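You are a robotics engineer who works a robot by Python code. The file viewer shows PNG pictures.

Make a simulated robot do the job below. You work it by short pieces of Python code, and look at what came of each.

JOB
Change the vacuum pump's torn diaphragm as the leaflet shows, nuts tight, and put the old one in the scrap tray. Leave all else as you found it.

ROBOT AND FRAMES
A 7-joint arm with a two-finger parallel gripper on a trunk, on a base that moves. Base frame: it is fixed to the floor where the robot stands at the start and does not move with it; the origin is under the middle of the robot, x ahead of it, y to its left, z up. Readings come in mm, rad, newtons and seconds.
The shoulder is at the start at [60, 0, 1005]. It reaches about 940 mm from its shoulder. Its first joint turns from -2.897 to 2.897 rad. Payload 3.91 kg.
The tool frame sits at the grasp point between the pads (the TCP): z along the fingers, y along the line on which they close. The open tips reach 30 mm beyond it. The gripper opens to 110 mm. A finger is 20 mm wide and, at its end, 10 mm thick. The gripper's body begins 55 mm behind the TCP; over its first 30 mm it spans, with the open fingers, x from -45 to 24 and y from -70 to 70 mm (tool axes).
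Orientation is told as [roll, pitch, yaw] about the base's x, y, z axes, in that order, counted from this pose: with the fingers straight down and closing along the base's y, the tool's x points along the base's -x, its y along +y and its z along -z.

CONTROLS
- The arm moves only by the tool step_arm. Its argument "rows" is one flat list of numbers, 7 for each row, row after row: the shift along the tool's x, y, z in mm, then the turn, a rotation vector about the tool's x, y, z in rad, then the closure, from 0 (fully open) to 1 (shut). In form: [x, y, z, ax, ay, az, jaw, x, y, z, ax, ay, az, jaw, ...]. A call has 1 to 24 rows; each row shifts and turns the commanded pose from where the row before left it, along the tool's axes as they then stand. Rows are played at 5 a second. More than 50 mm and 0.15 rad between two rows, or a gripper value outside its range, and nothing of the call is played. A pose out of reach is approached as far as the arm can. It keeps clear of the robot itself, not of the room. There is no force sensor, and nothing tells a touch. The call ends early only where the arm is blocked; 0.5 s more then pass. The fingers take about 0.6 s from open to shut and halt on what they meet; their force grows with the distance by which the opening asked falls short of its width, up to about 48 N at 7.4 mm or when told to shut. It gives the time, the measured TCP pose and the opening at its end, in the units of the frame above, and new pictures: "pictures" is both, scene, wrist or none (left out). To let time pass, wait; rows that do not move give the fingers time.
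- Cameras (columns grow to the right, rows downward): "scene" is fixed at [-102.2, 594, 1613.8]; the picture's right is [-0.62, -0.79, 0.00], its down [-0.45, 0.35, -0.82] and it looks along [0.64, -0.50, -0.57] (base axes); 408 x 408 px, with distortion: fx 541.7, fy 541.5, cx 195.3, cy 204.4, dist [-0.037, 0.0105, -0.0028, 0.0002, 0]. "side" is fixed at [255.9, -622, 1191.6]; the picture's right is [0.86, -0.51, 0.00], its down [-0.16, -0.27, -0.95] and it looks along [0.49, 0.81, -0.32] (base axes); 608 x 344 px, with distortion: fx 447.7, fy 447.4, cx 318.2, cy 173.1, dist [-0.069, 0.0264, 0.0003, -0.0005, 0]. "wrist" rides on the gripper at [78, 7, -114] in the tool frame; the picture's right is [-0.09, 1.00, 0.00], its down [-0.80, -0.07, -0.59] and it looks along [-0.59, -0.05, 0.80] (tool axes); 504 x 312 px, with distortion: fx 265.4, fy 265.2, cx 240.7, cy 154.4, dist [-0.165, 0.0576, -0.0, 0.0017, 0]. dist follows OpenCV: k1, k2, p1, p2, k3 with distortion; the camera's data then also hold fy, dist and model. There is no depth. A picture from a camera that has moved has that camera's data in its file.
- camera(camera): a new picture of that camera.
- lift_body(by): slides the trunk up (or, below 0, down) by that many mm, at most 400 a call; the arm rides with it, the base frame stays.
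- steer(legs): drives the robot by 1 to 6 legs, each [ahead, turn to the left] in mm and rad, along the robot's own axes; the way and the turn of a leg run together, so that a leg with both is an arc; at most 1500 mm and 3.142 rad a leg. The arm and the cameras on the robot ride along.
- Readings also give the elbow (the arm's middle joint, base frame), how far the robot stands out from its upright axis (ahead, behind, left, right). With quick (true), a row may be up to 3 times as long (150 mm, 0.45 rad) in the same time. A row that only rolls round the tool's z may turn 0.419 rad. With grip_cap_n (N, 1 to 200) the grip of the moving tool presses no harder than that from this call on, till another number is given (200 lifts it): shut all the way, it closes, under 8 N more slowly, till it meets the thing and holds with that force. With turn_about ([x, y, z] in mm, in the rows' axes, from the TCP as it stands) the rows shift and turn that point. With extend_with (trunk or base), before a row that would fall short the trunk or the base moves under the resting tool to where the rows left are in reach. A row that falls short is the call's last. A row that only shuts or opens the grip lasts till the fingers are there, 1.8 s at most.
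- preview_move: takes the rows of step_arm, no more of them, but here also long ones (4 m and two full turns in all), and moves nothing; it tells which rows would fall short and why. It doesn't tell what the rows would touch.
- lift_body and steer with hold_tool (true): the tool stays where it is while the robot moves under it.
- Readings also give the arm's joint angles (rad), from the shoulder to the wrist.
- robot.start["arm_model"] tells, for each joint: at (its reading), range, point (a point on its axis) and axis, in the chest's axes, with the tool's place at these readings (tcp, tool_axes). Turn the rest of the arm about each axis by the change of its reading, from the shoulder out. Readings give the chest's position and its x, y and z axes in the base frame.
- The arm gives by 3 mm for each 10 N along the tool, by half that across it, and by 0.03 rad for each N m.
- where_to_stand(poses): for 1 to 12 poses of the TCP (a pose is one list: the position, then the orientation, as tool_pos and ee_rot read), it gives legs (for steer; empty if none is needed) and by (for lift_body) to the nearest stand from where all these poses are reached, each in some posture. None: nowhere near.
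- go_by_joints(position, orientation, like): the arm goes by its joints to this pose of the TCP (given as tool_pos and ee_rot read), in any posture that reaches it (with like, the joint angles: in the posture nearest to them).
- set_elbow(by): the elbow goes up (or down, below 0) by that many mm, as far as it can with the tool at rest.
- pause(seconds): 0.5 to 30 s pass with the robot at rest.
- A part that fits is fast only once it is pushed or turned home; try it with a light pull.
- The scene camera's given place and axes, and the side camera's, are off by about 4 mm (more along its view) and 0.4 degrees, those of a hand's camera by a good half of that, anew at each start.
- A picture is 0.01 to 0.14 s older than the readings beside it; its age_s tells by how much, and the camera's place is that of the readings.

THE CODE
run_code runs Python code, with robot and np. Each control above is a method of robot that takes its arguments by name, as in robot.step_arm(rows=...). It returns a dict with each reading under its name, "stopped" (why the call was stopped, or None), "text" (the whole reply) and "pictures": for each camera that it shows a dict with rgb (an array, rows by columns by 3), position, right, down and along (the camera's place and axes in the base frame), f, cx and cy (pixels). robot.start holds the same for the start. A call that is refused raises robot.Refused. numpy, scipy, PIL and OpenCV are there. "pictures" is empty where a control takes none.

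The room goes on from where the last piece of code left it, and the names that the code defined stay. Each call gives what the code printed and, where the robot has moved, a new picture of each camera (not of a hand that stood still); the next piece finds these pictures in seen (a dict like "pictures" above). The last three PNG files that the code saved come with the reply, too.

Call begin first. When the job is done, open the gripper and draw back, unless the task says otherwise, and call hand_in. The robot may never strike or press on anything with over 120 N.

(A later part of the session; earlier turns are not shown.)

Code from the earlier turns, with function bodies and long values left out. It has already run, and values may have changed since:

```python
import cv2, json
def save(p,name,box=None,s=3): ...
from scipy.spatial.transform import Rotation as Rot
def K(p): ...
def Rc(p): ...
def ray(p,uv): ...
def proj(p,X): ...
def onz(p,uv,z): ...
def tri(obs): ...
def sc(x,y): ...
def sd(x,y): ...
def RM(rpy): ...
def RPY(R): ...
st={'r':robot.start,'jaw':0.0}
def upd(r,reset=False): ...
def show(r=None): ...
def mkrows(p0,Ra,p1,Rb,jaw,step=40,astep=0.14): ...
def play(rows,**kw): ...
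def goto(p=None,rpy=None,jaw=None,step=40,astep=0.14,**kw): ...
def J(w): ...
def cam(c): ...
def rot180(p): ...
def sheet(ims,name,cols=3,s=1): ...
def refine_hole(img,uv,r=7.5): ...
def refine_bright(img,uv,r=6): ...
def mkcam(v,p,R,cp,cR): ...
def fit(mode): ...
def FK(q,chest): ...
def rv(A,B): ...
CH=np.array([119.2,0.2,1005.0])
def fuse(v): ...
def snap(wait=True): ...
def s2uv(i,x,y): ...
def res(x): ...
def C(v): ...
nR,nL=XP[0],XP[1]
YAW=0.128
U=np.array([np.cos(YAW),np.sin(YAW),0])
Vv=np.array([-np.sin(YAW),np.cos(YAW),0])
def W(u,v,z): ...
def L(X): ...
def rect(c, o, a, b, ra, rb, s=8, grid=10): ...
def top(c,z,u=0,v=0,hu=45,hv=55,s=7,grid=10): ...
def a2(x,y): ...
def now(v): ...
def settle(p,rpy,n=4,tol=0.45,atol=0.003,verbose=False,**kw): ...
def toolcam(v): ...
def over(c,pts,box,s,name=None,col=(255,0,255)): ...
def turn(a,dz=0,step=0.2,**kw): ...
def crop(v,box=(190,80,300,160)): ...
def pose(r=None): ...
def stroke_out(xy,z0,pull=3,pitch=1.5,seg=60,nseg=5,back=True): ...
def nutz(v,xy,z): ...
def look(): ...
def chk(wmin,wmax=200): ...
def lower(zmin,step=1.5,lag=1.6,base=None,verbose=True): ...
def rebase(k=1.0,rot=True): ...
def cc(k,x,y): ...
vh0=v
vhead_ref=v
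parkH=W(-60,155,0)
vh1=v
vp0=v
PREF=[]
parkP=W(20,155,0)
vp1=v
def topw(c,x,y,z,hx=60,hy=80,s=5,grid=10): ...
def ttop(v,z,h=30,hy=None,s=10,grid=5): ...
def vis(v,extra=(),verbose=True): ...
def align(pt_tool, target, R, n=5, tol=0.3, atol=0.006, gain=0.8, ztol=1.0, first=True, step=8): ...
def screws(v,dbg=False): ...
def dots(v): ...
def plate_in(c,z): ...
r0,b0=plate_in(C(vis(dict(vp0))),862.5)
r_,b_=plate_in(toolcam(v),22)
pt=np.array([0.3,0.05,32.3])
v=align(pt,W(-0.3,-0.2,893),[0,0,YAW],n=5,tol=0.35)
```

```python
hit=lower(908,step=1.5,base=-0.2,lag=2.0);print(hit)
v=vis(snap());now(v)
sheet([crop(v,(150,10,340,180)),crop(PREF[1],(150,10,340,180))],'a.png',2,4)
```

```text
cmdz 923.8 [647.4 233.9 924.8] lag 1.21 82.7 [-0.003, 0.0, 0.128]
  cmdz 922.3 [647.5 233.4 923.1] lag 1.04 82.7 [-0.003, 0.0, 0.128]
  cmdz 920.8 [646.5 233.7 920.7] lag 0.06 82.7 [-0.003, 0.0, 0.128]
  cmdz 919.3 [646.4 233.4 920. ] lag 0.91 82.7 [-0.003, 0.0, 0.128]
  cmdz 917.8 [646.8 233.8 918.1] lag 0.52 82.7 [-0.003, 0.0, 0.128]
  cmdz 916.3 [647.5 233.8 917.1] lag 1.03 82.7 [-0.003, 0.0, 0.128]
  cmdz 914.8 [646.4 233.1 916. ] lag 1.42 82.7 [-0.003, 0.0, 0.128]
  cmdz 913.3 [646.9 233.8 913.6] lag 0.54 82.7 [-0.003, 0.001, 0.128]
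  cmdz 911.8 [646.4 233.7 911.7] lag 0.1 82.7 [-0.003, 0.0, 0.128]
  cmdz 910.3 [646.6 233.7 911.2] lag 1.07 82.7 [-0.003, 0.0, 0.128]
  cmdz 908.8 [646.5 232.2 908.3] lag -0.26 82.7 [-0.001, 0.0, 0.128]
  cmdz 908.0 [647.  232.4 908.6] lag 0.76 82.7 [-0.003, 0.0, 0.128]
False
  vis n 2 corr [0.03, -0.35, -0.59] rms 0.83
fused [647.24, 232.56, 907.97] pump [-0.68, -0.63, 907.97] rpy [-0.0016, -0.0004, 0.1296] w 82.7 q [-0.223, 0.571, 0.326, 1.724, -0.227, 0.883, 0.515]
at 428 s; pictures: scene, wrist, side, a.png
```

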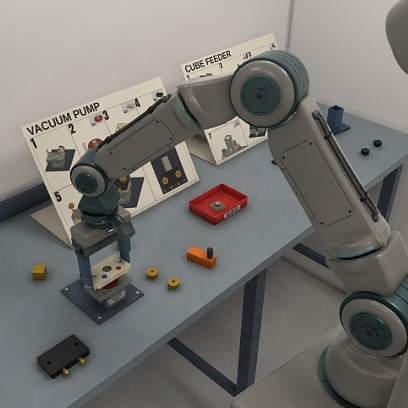

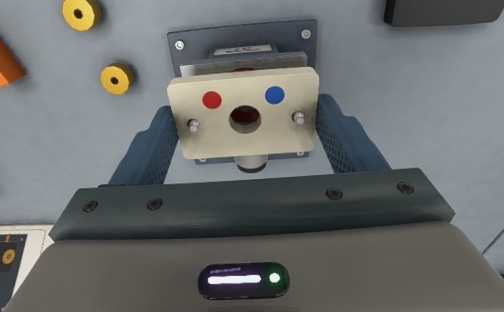

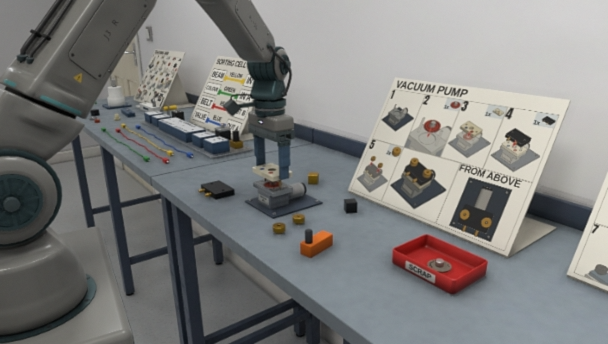

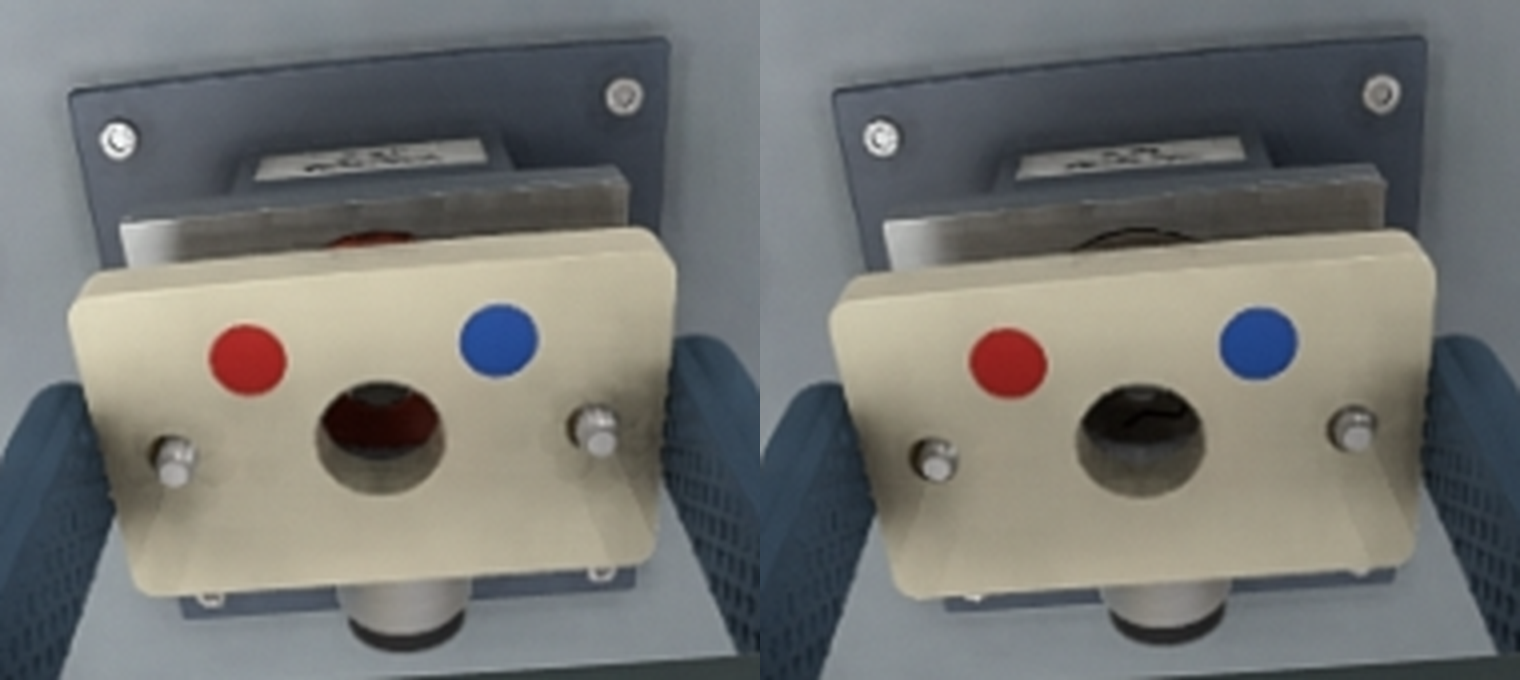

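```python
goto(st['p']+0.5*U+0.3*Vv)
hit=lower(890,step=3,base=0.5,lag=2.0);print(hit)
if not hit: hit=lower(881,step=1.5,base=0.5,lag=2.0);print(hit)
v=vis(snap());now(v)
sheet([crop(v,(150,10,340,180)),crop(vp0,(150,10,340,180))],'a.png',2,4)
```

```text
cmdz 905.0 [647.2 233.  904.4] lag -1.05 82.7 [-0.003, 0.0, 0.128]
  cmdz 902.0 [647.2 233.2 902. ] lag -0.51 82.7 [-0.003, 0.0, 0.128]
  cmdz 899.0 [646.9 232.7 899. ] lag -0.48 82.7 [-0.001, 0.0, 0.128]
  cmdz 896.0 [647.1 233.5 896.3] lag -0.21 82.7 [-0.003, 0.001, 0.128]
  cmdz 893.0 [647.1 233.2 893.1] lag -0.39 82.7 [-0.003, 0.0, 0.128]
  cmdz 890.0 [646.9 233.7 890.1] lag -0.41 82.7 [-0.003, 0.0, 0.128]
False
  cmdz 888.5 [646.8 232.5 888. ] lag -0.99 82.7 [-0.003, 0.0, 0.128]
  cmdz 887.0 [646.8 232.5 888. ] lag 0.51 82.7 [-0.003, 0.0, 0.128]
  cmdz 885.5 [647.2 233.7 886.4] lag 0.43 82.7 [-0.003, 0.0, 0.128]
  cmdz 884.0 [646.6 233.6 884.2] lag -0.28 82.7 [-0.003, 0.0, 0.128]
  cmdz 882.5 [646.8 233.8 884.2] lag 1.24 82.7 [-0.001, 0.0, 0.128]
  cmdz 881.0 [647.2 233.9 884.6] lag 3.09 82.7 [-0.001, 0.0, 0.128]
True
  vis n 3 corr [0.31, -0.46, 0.01] rms 0.57
fused [647.62, 232.79, 884.23] pump [-0.27, -0.45, 884.23] rpy [-0.0009, -0.0009, 0.1293] w 82.7 q [-0.232, 0.609, 0.312, 1.738, -0.241, 0.831, 0.524]
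at 434 s; pictures: scene, wrist, side, a.png
```

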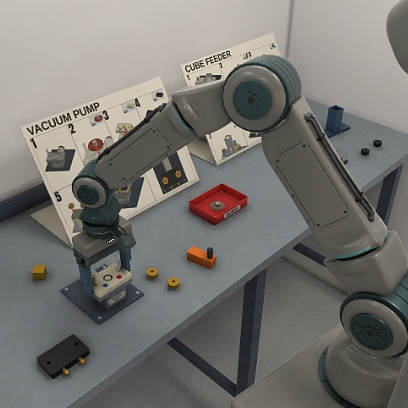

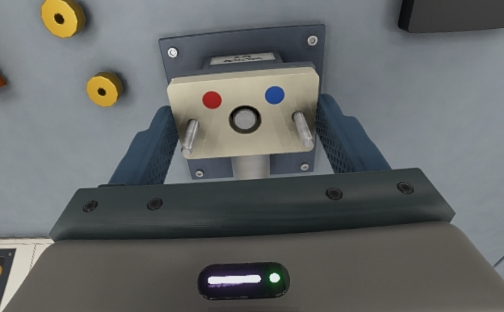

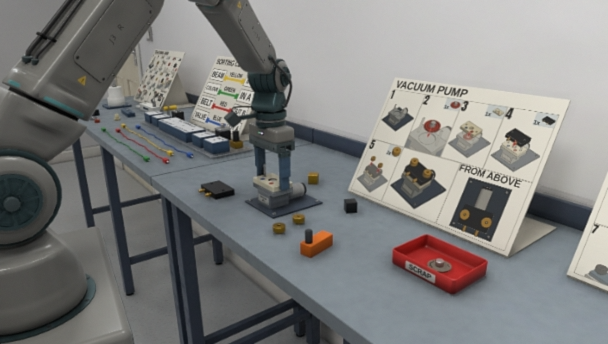

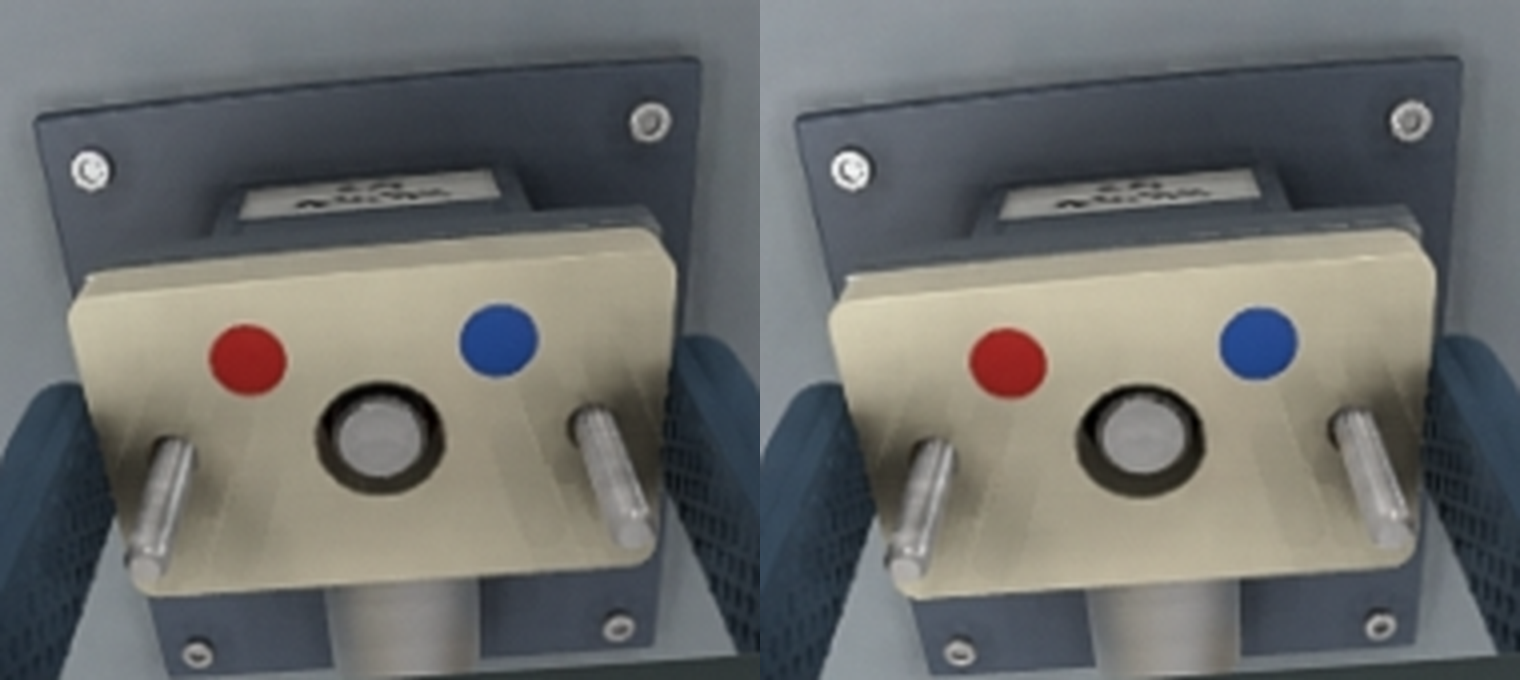

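```python
goto(st['p']+[0,0,2.5]);goto(jaw=J(102));goto(W(0,0,935),step=12);vpl=rebase()
goto(parkH+[0,0,935]);goto(parkH+[0,0,860],step=25);v=rebase()
v=settle(W(-59.7,156.2,842),[0,0,YAW-0.005],n=2,step=12)
v=settle(W(-59.7,156.2,832.8),[0,0,YAW-0.005],n=2,step=5,tol=0.8)
goto(jaw=1.0);v=snap();now(v);chk(80);zg=v['fp'][2];vg=v
goto(st['p']+[0,0,15],step=6);v=snap();chk(80)
def barbs(v):
    im=cv2.resize(v['rgb'],None,fx=4,fy=4,interpolation=cv2.INTER_CUBIC).astype(float)
    m=(im[...,0]-im[...,2]>45)&(im[...,0]>im[...,2]*1.8);out=[]
    for x0,x1 in((195,222),(260,287)):
        roi=np.zeros(m.shape,bool);roi[35*4:90*4,x0*4:x1*4]=True
        pts=cv2.convexHull(np.argwhere(m&roi)[:,::-1].astype(np.int32));M=cv2.moments(pts)
        out.append(onz(toolcam(v),((M['m10']/M['m00']+.5)/4-.5,(M['m01']/M['m00']+.5)/4-.5),25))
    return np.array(out)
for t in (vh0,vhead_ref,vh1,vg,v): print(barbs(t).round(2).tolist())
for t in (vh0,vhead_ref):
    t=vis(dict(t));print(L(t['fp']+t['fR']@[0,0,32.5]),RPY(t['fR']).round(4).tolist())
sheet([ttop(t,18,45,50,7,10) for t in (vh1,v)],'a.png',2)
sheet([crop(vpl,(150,10,340,180))],'b.png',1,4)
```

```text
fused [569.05, 381.01, 841.78] pump [-59.28, 156.58, 841.78] rpy [-0.0011, 0.0009, 0.1219] w 101.7 q [-0.553, 0.723, 0.314, 1.672, -0.291, 0.794, 0.876]
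fused [568.39, 380.37, 833.64] pump [-60.01, 156.04, 833.64] rpy [-0.0009, 0.0004, 0.1219] w 101.7 q [-0.557, 0.735, 0.309, 1.677, -0.295, 0.777, 0.88]
fused [568.54, 380.8, 833.16] pump [-59.81, 156.44, 833.16] rpy [0.0037, -0.0029, 0.1224] w 82.8 q [-0.555, 0.733, 0.309, 1.681, -0.295, 0.768, 0.88]
[[34.19, -17.61, 25.0], [34.21, 17.28, 25.0]]
[[33.59, -16.48, 25.0], [34.14, 17.29, 25.0]]
[[34.21, -17.66, 25.0], [34.2, 17.32, 25.0]]
[[34.64, -17.49, 25.0], [34.6, 17.41, 25.0]]
[[34.64, -17.5, 25.0], [34.6, 17.41, 25.0]]
  vis n 4 corr [-0.08, 0.09, 0.69] rms 1.0
[  0.9   0.  863.5] [-0.0055, -0.005, 0.1208]
  vis n 2 corr [0.51, -0.16, -0.23] rms 0.52
[  0.3   0.4 896.6] [-0.0053, -0.0038, 0.1206]
at 447 s; pictures: scene, wrist, side, a.png, b.png
```

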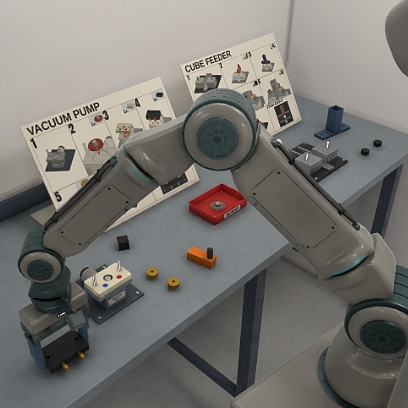

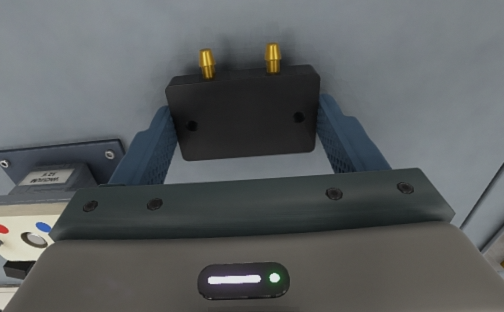

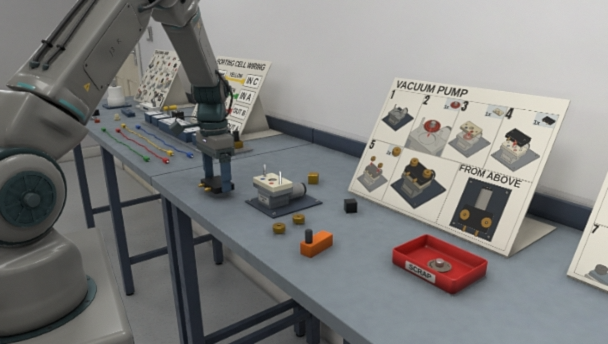

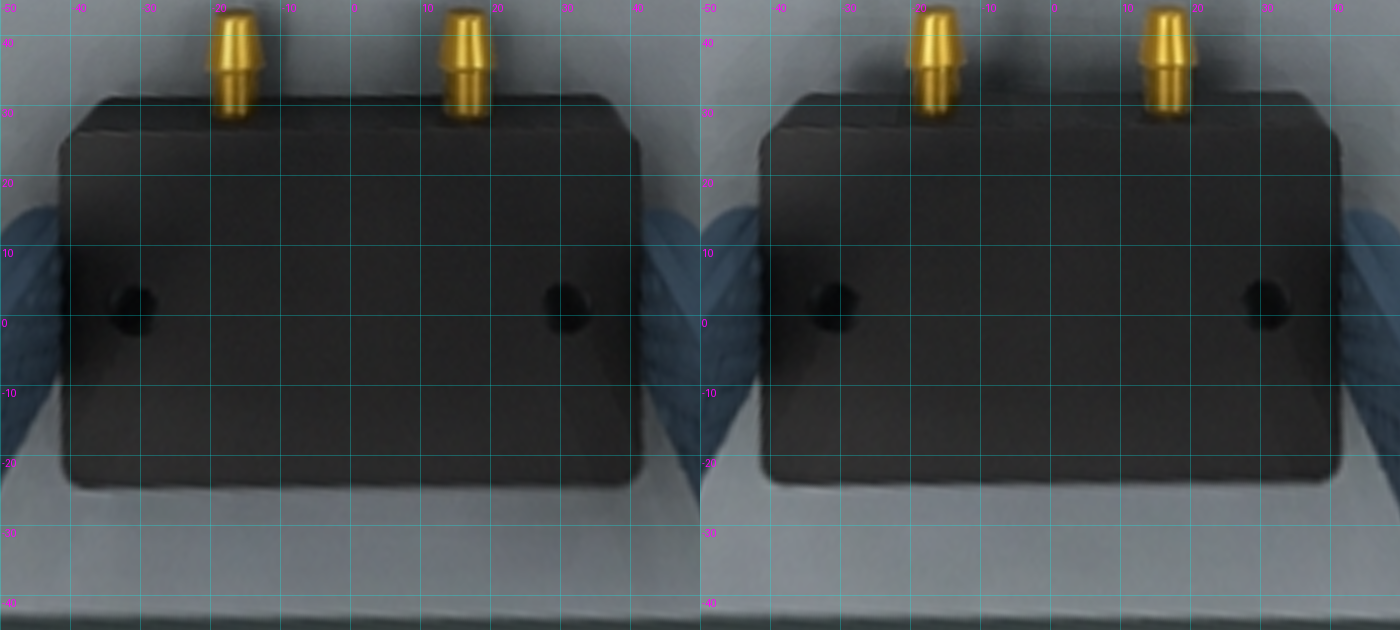

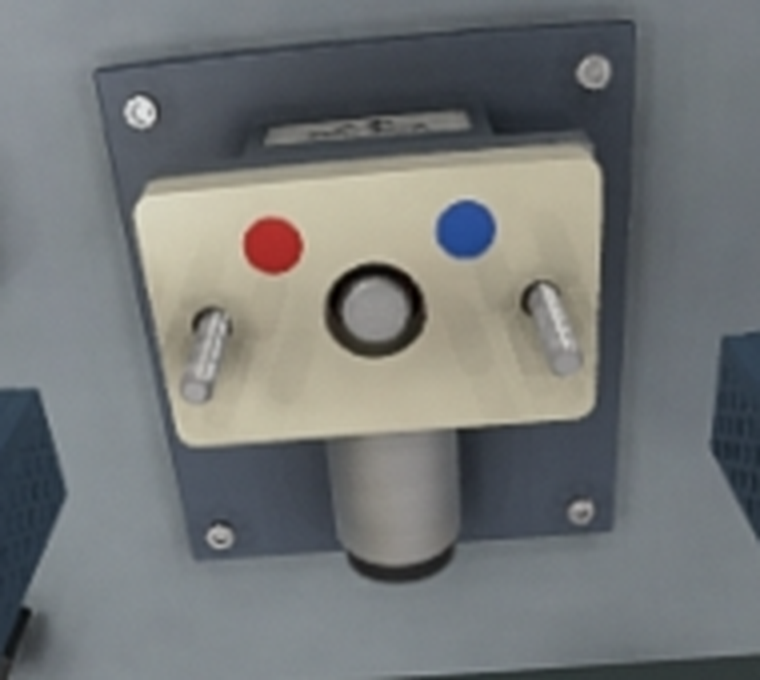

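```python
goto(parkH+[0,0,940],step=25);goto(W(0,0,940),[0,0,YAW],step=25);chk(80)
pt=np.array([1.0,0.0,33.0])
v=align(pt,W(-0.1,-0.1,893),[0,0,YAW],n=5,tol=0.35);chk(80)
a=crop(v,(150,10,340,180))
b0=v['fp'][2]-st['p'][2];print('base',b0)
hit=lower(910,step=1.5,base=b0+0.3,lag=2.2);print(hit)
v=vis(snap());now(v)
sheet([a,crop(v,(150,10,340,180))],'a.png',2,4)
```

```text
err uvz [0.14, 0.14, 1.0] ang [-4.0, 3.5, 6.0] n 2
 err uvz [0.4, 0.42, 0.6] ang [-4.6, 3.1, -2.5] n 2
 err uvz [0.17, 0.16, -0.2] ang [-3.6, 2.6, -2.6] n 2
base 0.20668511624285202
  cmdz 924.5 [647.6 234.2 923.9] lag -1.1 82.8 [0.004, -0.003, 0.129]
  cmdz 923.0 [647.5 233.7 922.9] lag -0.58 82.8 [0.004, -0.003, 0.129]
  cmdz 921.5 [647.6 233.3 921.7] lag -0.27 82.8 [0.004, -0.003, 0.129]
  cmdz 920.0 [648.  233.3 919.6] lag -0.88 82.8 [0.004, -0.003, 0.129]
  cmdz 918.5 [648.4 232.8 918.7] lag -0.29 82.8 [0.004, -0.003, 0.131]
  cmdz 917.0 [648.4 232.7 916.7] lag -0.79 82.8 [0.004, -0.003, 0.129]
  cmdz 915.5 [647.3 233.  915.1] lag -0.88 82.8 [0.004, -0.003, 0.129]
  cmdz 914.0 [647.6 233.8 913.9] lag -0.65 82.8 [0.004, -0.003, 0.129]
  cmdz 912.5 [647.8 233.2 913.7] lag 0.73 82.8 [0.004, -0.003, 0.129]
  cmdz 911.0 [647.4 233.2 911.4] lag -0.15 82.8 [0.004, -0.003, 0.129]
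  cmdz 910.0 [647.5 233.  909.8] lag -0.67 82.8 [0.004, -0.003, 0.129]
False
  vis n 2 corr [0.63, -0.07, -0.02] rms 0.28
fused [648.35, 232.54, 910.41] pump [0.42, -0.79, 910.41] rpy [0.0039, -0.0036, 0.1305] w 82.8 q [-0.216, 0.567, 0.332, 1.723, -0.225, 0.885, 0.511]
at 460 s; pictures: scene, wrist, side, a.png
```

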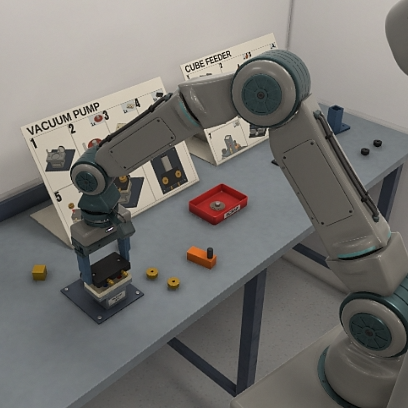

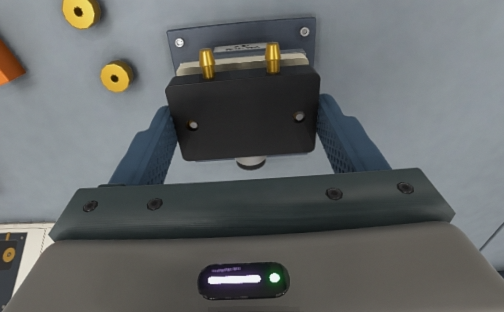

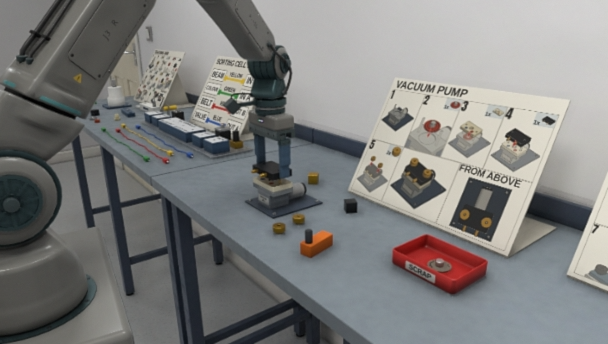

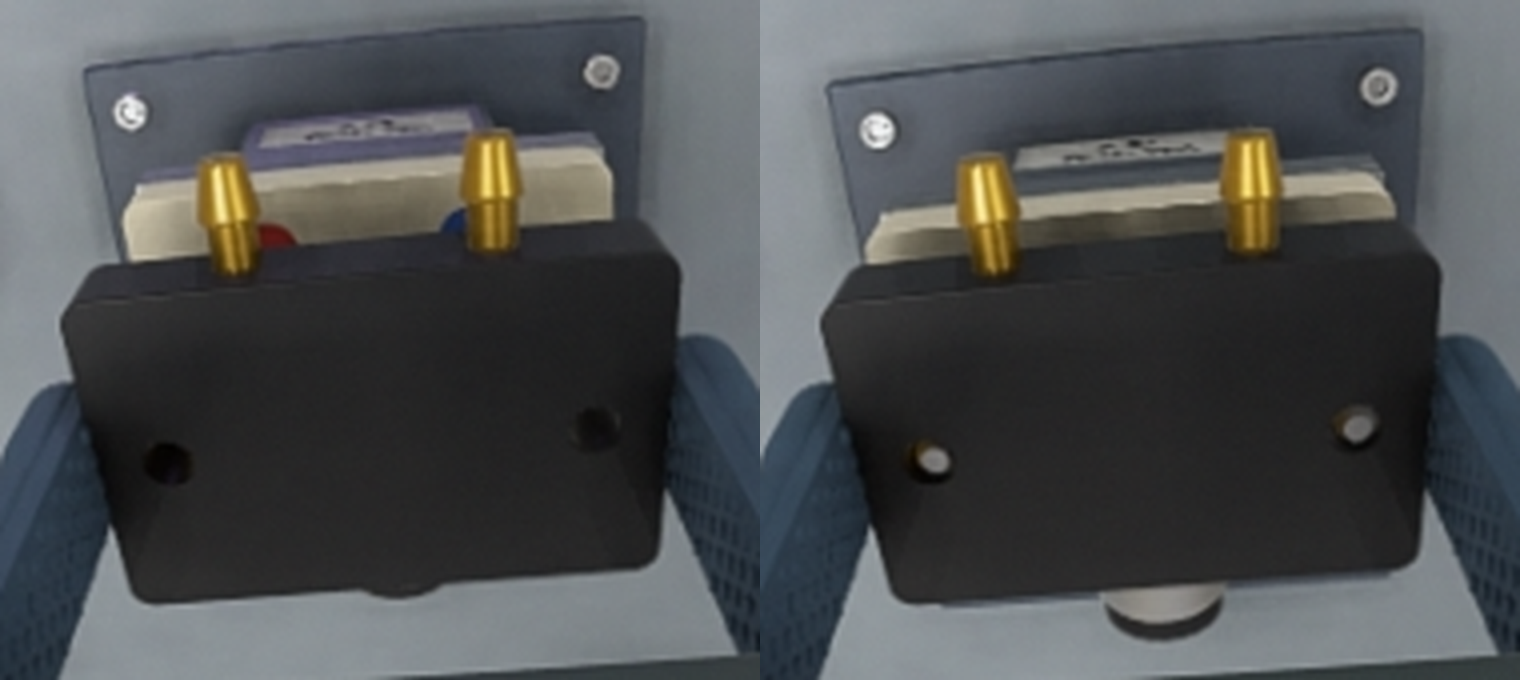

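```python
goto(st['p']+0.3*U+0.4*Vv)
hit=lower(901,step=3,base=0.0,lag=2.0);print(hit)
if not hit: hit=lower(891.5,step=1.5,base=0.0,lag=2.3);print(hit)
v=vis(snap());now(v);ims=[crop(v,(150,10,340,180)),crop(vh0,(150,10,340,180))]
if v['fp'][2]<897:
    goto(st['p']+[0,0,2.5]);goto(jaw=J(102));goto(W(0,0,935),step=12);v=rebase();ims.append(crop(v,(150,10,340,180)))
    goto(W(-35,0,935),[0,-0.5,YAW]);goto(W(-45,0,920));v=snap();ims.append(crop(v,(150,10,340,180)))
sheet(ims,'a.png',2,4)
```

```text
cmdz 907.0 [647.3 233.6 907.3] lag 0.29 82.8 [0.004, -0.003, 0.129]
  cmdz 904.0 [648.1 233.8 904.7] lag 0.68 82.8 [0.004, -0.003, 0.129]
  cmdz 901.0 [647.7 233.  901.1] lag 0.14 82.8 [0.004, -0.003, 0.129]
False
  cmdz 899.5 [647.3 233.7 899.1] lag -0.41 82.8 [0.004, -0.003, 0.129]
  cmdz 898.0 [647.5 233.9 898.1] lag 0.11 82.8 [0.004, -0.003, 0.129]
  cmdz 896.5 [647.8 233.7 896. ] lag -0.55 82.8 [0.004, -0.003, 0.129]
  cmdz 895.0 [648.5 233.8 895.3] lag 0.27 82.8 [0.004, -0.003, 0.129]
  cmdz 893.5 [648.5 233.3 894.2] lag 0.75 82.8 [0.004, -0.003, 0.129]
  cmdz 892.0 [648.3 233.4 895.3] lag 3.26 82.8 [0.004, -0.003, 0.129]
True
  vis n 4 corr [0.08, -0.3, 0.56] rms 1.19
fused [648.69, 232.87, 896.24] pump [0.8, -0.51, 896.24] rpy [0.0037, -0.0033, 0.1301] w 82.8 q [-0.223, 0.592, 0.323, 1.73, -0.234, 0.855, 0.517]
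at 471 s; pictures: scene, wrist, side, a.png
```

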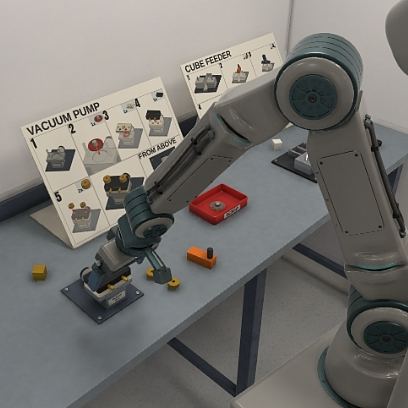

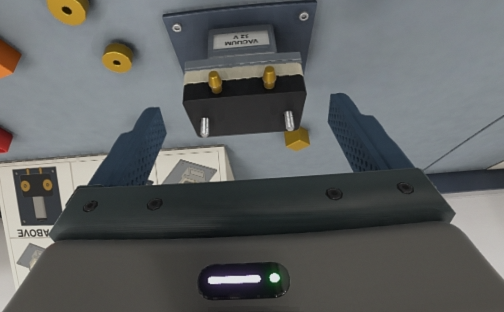

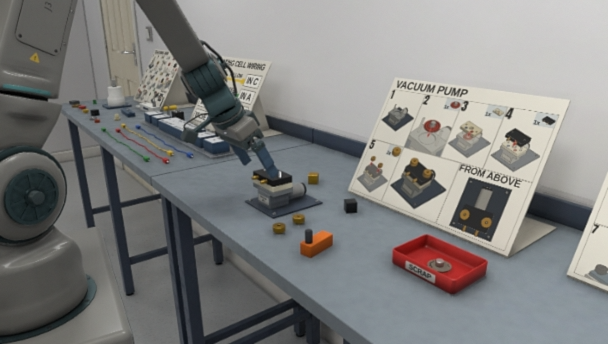

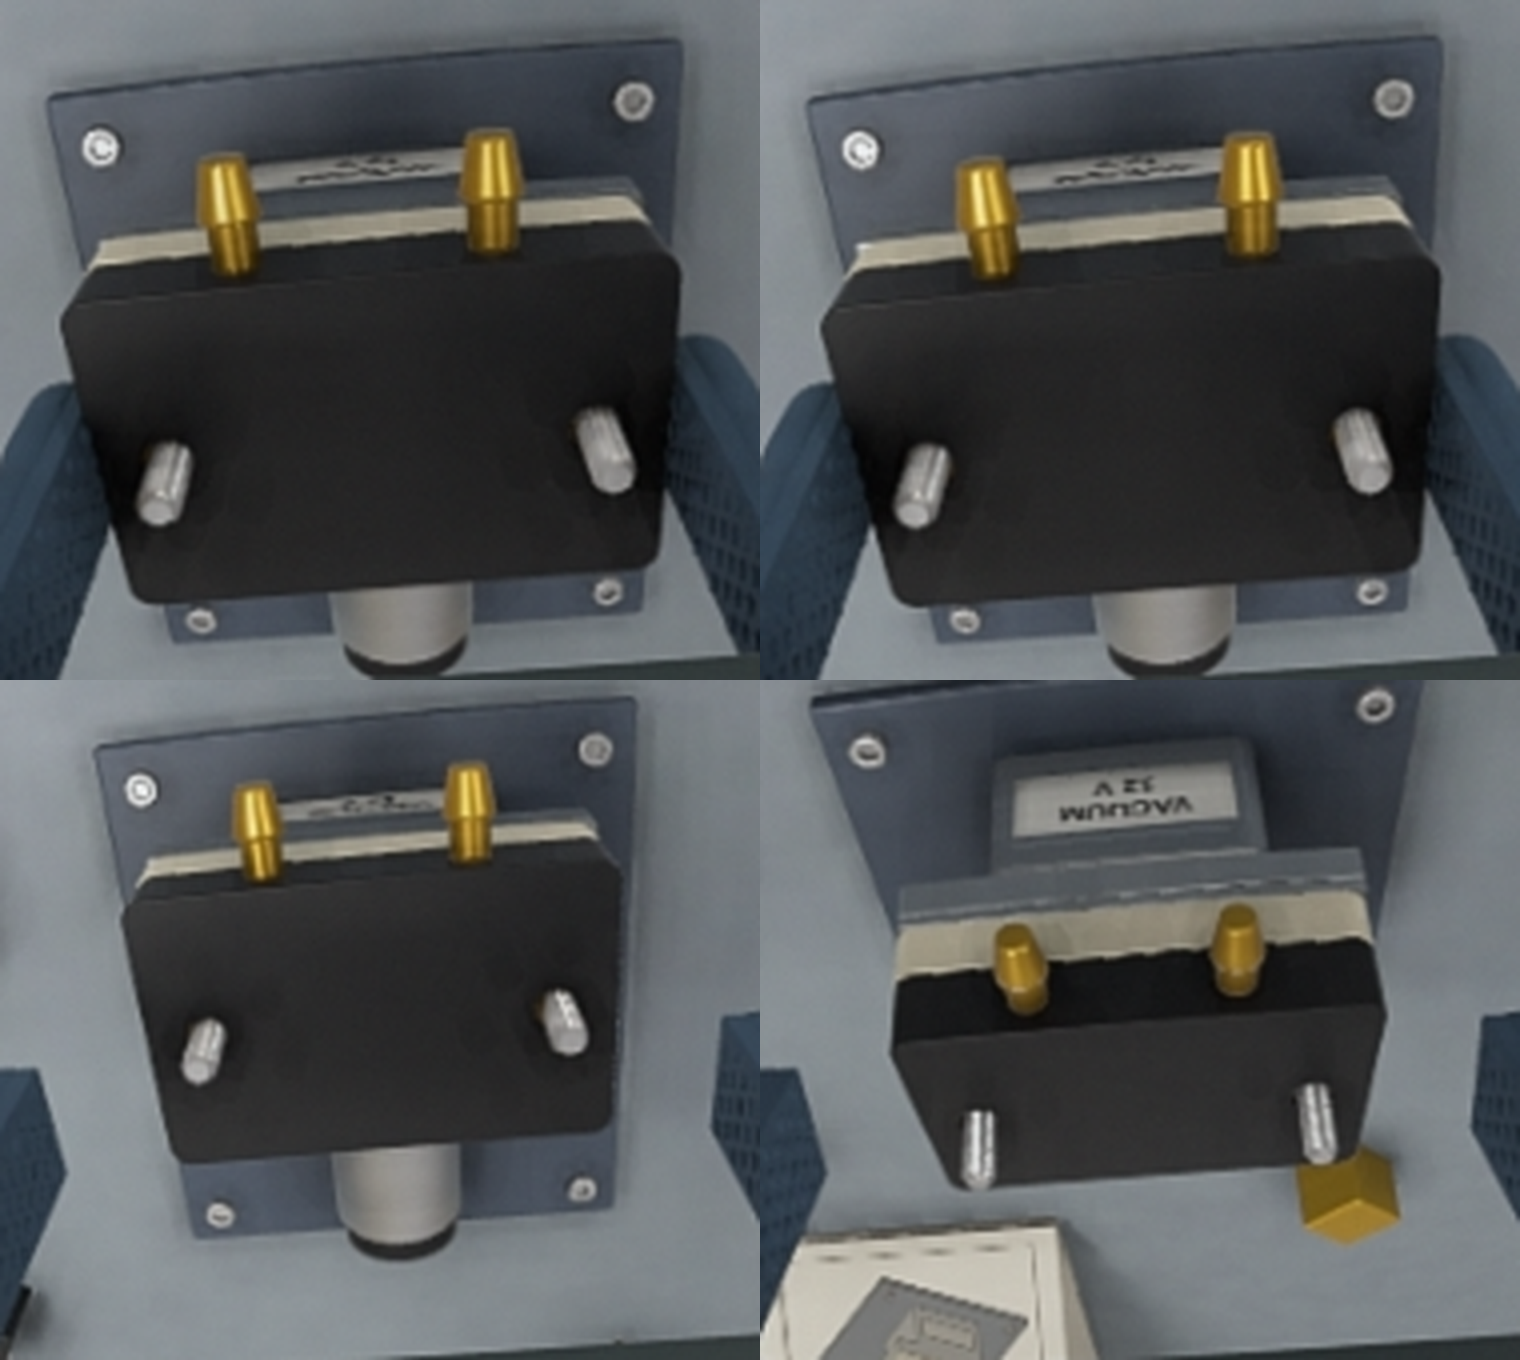

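```python
def fetch_nut(xy,yaw):
    goto([xy[0],xy[1],940],[0,0,yaw],jaw=J(40))
    goto([xy[0],xy[1],860],step=25);v=rebase()
    c=C(v);X=onz(c,refine_hole(v['rgb'],proj(c,[xy[0],xy[1],814.7])[0],6),814.7);print('nut at',X)
    assert np.linalg.norm(X[:2]-xy[:2])<3
    v=settle([X[0],X[1],843],[0,0,yaw],n=2,step=10)
    v=settle([X[0],X[1],832.8],[0,0,yaw],n=2,step=5,tol=0.8)
    goto(jaw=1.0);v=snap();now(v);chk(22,27);zt=v['fp'][2]-814.7
    goto(st['p']+[0,0,15],step=6);v=snap();chk(22,27)
    h=onz(toolcam(v),refine_hole(v['rgb'],(245,122.5)),zt);print('hole in hand',h.round(2).tolist())
    goto([X[0],X[1],938],step=25);chk(22,27)
    return h,v
goto(W(-55,0,950),step=20);goto(W(-55,-40,950),[0,0,YAW])
h,vn=fetch_nut(np.array([599.1,104.4]),0.12)
goto([nL[0],nL[1],938],[0,0,YAW],step=25);chk(22,27)
pt=np.array([h[0],h[1],h[2]+14.7])
v=align(pt,W(-0.1,30.9,892.5),[0,0,YAW],n=5,tol=0.3);chk(22,27)
sheet([crop(vn,(170,30,330,170)),crop(v,(170,30,330,170))],'a.png',2,4.5)
```

```text
nut at [598.9 105.5 814.7]
fused [599.57, 104.75, 844.07] pump [-64.27, -121.31, 844.07] rpy [-0.0014, 0.0016, 0.1204] w 40.2 q [-0.075, 0.497, 0.204, 2.08, -0.18, 0.581, 0.286]
fused [598.31, 106.39, 833.77] pump [-65.31, -119.52, 833.77] rpy [0.0052, -0.0047, 0.1212] w 40.2 q [-0.08, 0.517, 0.201, 2.091, -0.183, 0.545, 0.29]
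fused [598.37, 106.37, 833.62] pump [-65.25, -119.55, 833.62] rpy [0.0048, -0.0045, 0.1214] w 24.1 q [-0.08, 0.517, 0.201, 2.091, -0.185, 0.545, 0.291]
hole in hand [-0.74, -0.08, 18.92]
 err uvz [-0.82, -0.29, -1.42] ang [-1.9, 3.0, -1.8] n 3
 err uvz [0.45, -0.44, -0.19] ang [-2.6, 3.4, -1.4] n 3
 err uvz [-0.26, 0.07, 0.02] ang [-1.7, 4.0, -1.7] n 3
at 489 s; pictures: scene, wrist, side, a.png
```

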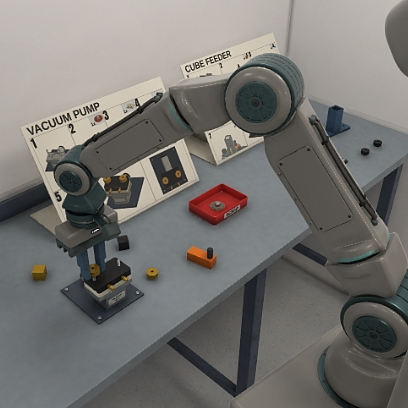

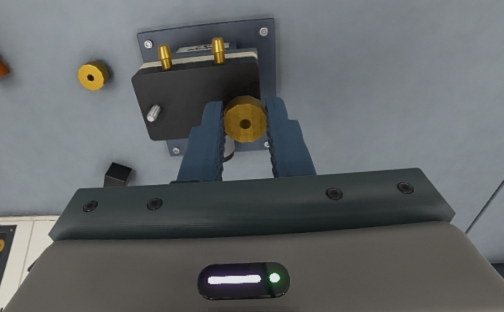

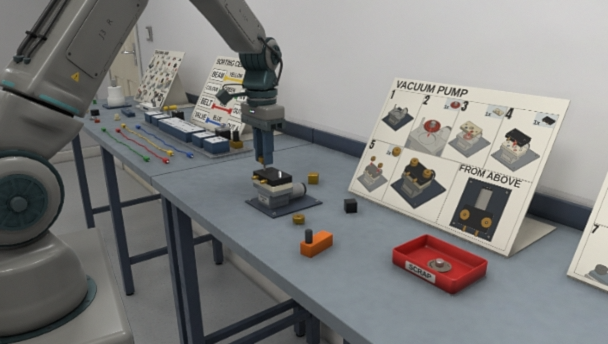

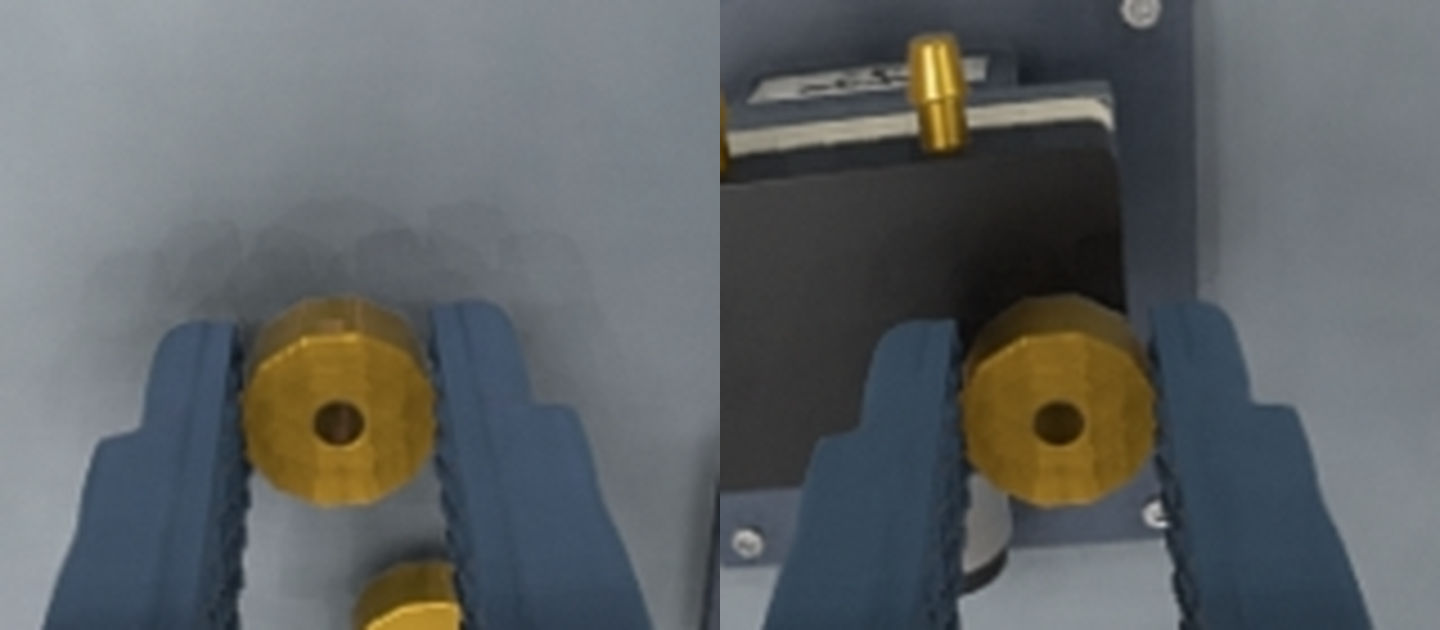

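```python
b0=v['fp'][2]-st['p'][2];print('base',b0)
hit=lower(912,step=1.5,base=b0+0.3,lag=2.0);print(hit)
v=vis(snap());now(v);print(L(v['fp']+v['fR']@h),refine_hole(v['rgb'],(245,123)))
sheet([crop(v,(170,30,330,170))],'a.png',1,5)
```

```text
base -0.02475340550324745
  cmdz 924.6 [641.6 263.9 924.5] lag -0.39 24.1 [0.002, -0.005, 0.128]
  cmdz 923.1 [641.7 263.2 923.3] lag -0.07 24.1 [0.002, -0.005, 0.128]
  cmdz 921.6 [641.8 264.1 922.5] lag 0.65 24.1 [0.002, -0.007, 0.128]
  cmdz 920.1 [642.1 264.1 920.4] lag 0.02 24.1 [0.004, -0.007, 0.128]
  cmdz 918.6 [641.8 264.1 919.3] lag 0.42 24.1 [0.004, -0.007, 0.128]
  cmdz 917.1 [641.7 263.4 916.6] lag -0.84 24.1 [0.004, -0.007, 0.128]
  cmdz 915.6 [642.4 264.7 914.9] lag -0.95 24.2 [0.002, -0.005, 0.128]
  cmdz 914.1 [642.6 264.8 915.6] lag 1.17 24.1 [0.002, -0.005, 0.128]
  cmdz 912.6 [642.8 264.2 914.9] lag 1.98 24.1 [0.002, -0.007, 0.128]
  cmdz 912.0 [642.8 264.2 914.9] lag 2.6 24.1 [0.002, -0.007, 0.128]
True
  vis n 3 corr [0.32, -0.13, 0.25] rms 0.75
fused [643.63, 263.89, 915.09] pump [-0.25, 30.91, 915.09] rpy [0.0024, -0.006, 0.1291] w 24.1 q [-0.33, 0.574, 0.258, 1.677, -0.176, 0.908, 0.527]
[  0.6  30.9 896.2] [244.7 123.4]
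at 494 s; pictures: scene, wrist, side, a.png
```

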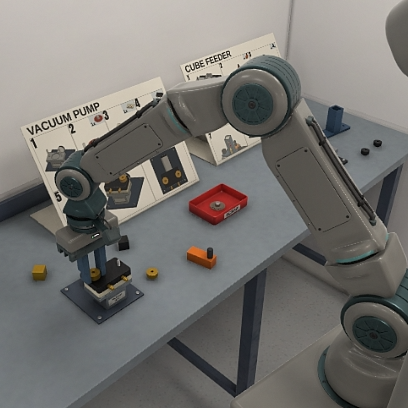

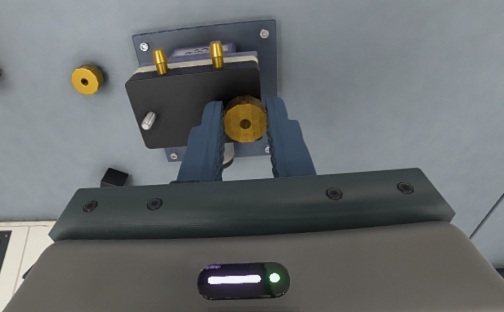

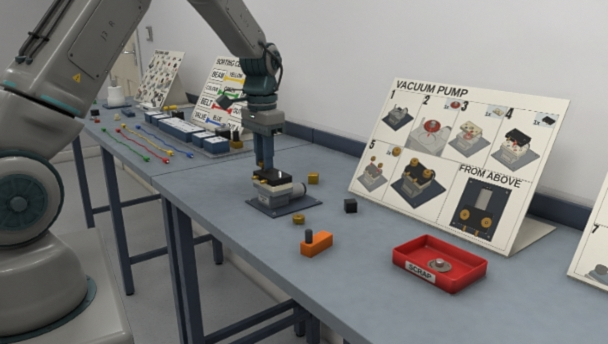

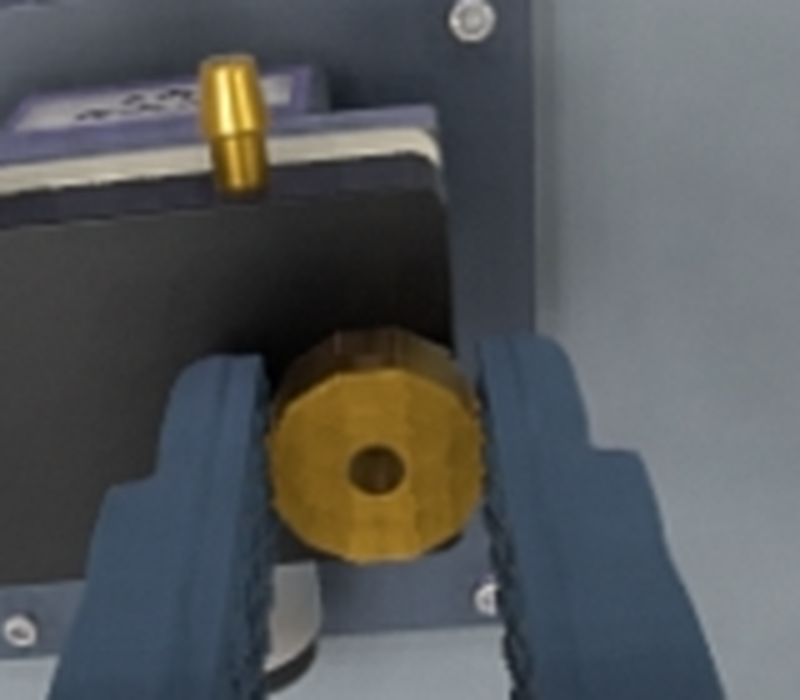

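```python
for k in range(3):
    turn(-np.radians(45),-0.15,0.13);print(45*(k+1),pose(),st['r']['width'],st['r']['ee_rot'],'cmd',RPY(st['R'])[2].round(3))
ims=[];look()
z=pose()[2]
goto(st['p']+[0,0,z-st['p'][2]+1]);look()
goto(st['p']+[0,0,2]);look()
sheet(ims,'a.png',3,4.5)
```

```text
45 [642.1 264.7 915.3] 24.2 [0.004, -0.005, -0.653] cmd -0.657
90 [642.6 263.9 915.7] 24.2 [0.008, 0.002, -1.439] cmd -1.443
135 [642.7 264.4 915.7] 24.2 [0.005, 0.007, -2.225] cmd -2.228
cmd [643.  263.9 911.5] pos [642.6 264.  914.6] w 24.2 hole [244.63, 123.75] rpy [0.0053, 0.008, -2.2254]
cmd [643.  263.9 916.3] pos [642.4 264.3 915.1] w 24.2 hole [244.7, 123.86] rpy [0.0056, 0.0095, -2.2247]
cmd [643.  263.9 918.3] pos [642.4 264.3 915.2] w 24.2 hole [244.63, 124.01] rpy [0.0056, 0.0095, -2.2248]
at 502 s; pictures: scene, wrist, side, a.png
```

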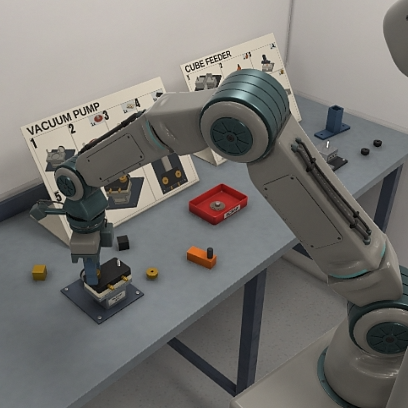

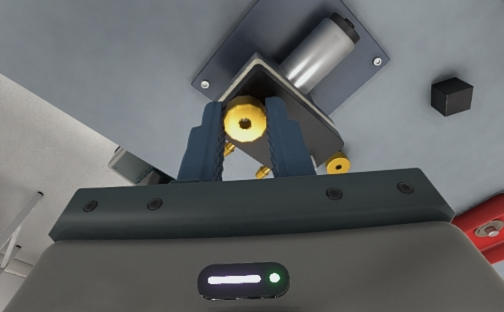

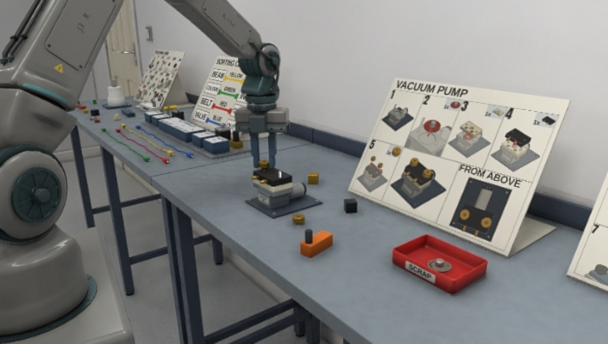

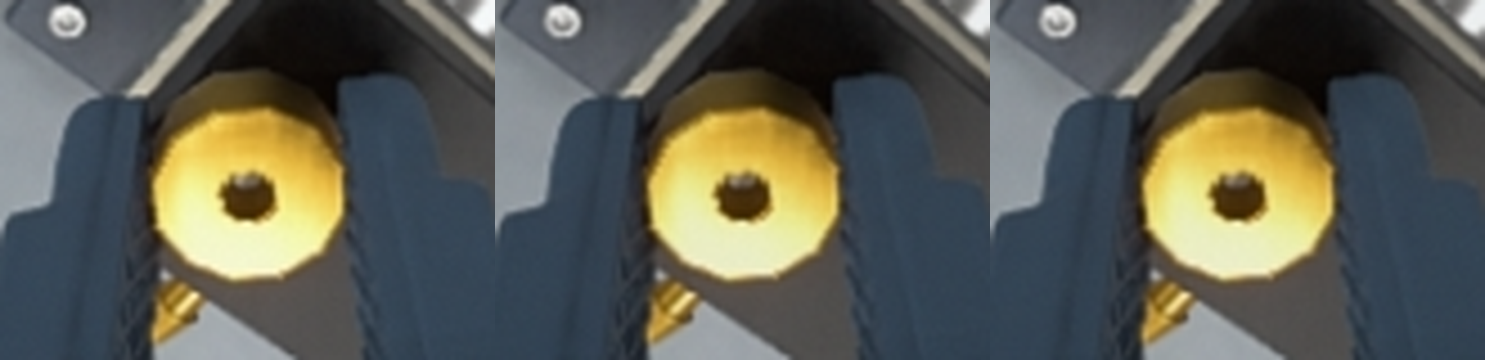

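```python
def wrap(a): return (a+np.pi)%(2*np.pi)-np.pi
def yawlag():
    r=st['r'];f,fR=FK(r['joint angles'],CH)
    y=RPY(st['R'])[2]
    return 0.5*(wrap(r['ee_rot'][2]-y)+wrap(RPY(fR)[2]-y))
def regrip(xy,z,yaw_back):
    goto(st['p']+[0,0,np.clip(pose()[2]-st['p'][2],-3,3)*0.7])
    goto(jaw=J(42))
    turn(np.radians(yaw_back),0,0.35)
    v=snap();st['p']=st['p']+0.8*(v['fp']-st['p'])
    ea=Rot.from_matrix(v['fR']@st['R'].T).as_rotvec();st['R']=Rot.from_rotvec(0.4*ea*[1,1,0]).as_matrix()@st['R']
    yaw=RPY(st['R'])[2]
    goto([xy[0],xy[1],z],[0,0,yaw]);goto(jaw=1.0);print('grip',st['r']['width'],pose(),st['r']['ee_rot'])
def run_in(total,seg=30,pitch=1.1,lagmax=0.012,press=0.7):
    w0=st['r']['width'];out=[]
    goto(st['p']-[0,0,press])
    for k in range(int(round(total/seg))):
        turn(-np.radians(seg),-pitch*seg/360,0.18);l=yawlag();out.append('%d:%.1f/%d/%.1f'%((k+1)*seg,pose()[2],l*1000,st['r']['width']))
        if l>lagmax or st['r']['width']>w0+0.4 or st['r']['stopped']: print(' ',*out);return (k+1)*seg,True
    print(' ',*out);return total,False
inL=135
for i in range(3):
    regrip(nL,915.3-inL/360*1.1,300)
    a,t=run_in(300);inL+=a
    v=snap();print(inL,nutz(v,nL,897-inL/360*1.1))
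    if t: break
sheet([crop(v)],'a.png',1,6)
```

```text
grip 24.2 [643.  264.2 916.4] [-0.001, -0.001, 3.003]
  30:916.1/0/24.2 60:915.7/0/24.2 90:915.0/0/24.2 120:914.8/-2/24.2 150:914.5/1/24.2 180:914.5/-4/24.2 210:914.4/0/24.2 240:914.9/0/24.2 270:914.8/-2/24.2 300:914.7/0/24.2
435 (array([643.4, 264.4, 893.6]), array([244.5, 121. ]))
grip 24.4 [643.7 263.8 915.5] [-0.004, -0.001, 3.004]
  30:915.5/0/24.4 60:914.7/-3/24.4 90:914.6/-1/24.4 120:914.1/0/24.4 150:913.6/2/24.4 180:913.8/0/24.4 210:914.1/0/24.4 240:915.5/-3/24.4 270:915.3/2/24.4 300:915.8/2/24.4
735 (array([643.4, 264.4, 894.4]), array([244.7, 121.1]))
grip 24.3 [643.3 264.6 913.1] [-0.003, -0.001, 3.004]
  30:912.9/0/24.3 60:912.8/-3/24.3 90:912.4/0/24.3 120:911.8/-1/24.3 150:912.3/0/24.3 180:913.1/-4/24.3 210:913.0/0/24.3 240:912.9/-1/24.3 270:911.9/-1/24.3 300:911.9/-1/24.3
1035 (array([643.1, 264.6, 892.8]), array([244.7, 122.8]))
at 551 s; pictures: scene, wrist, side, a.png
```

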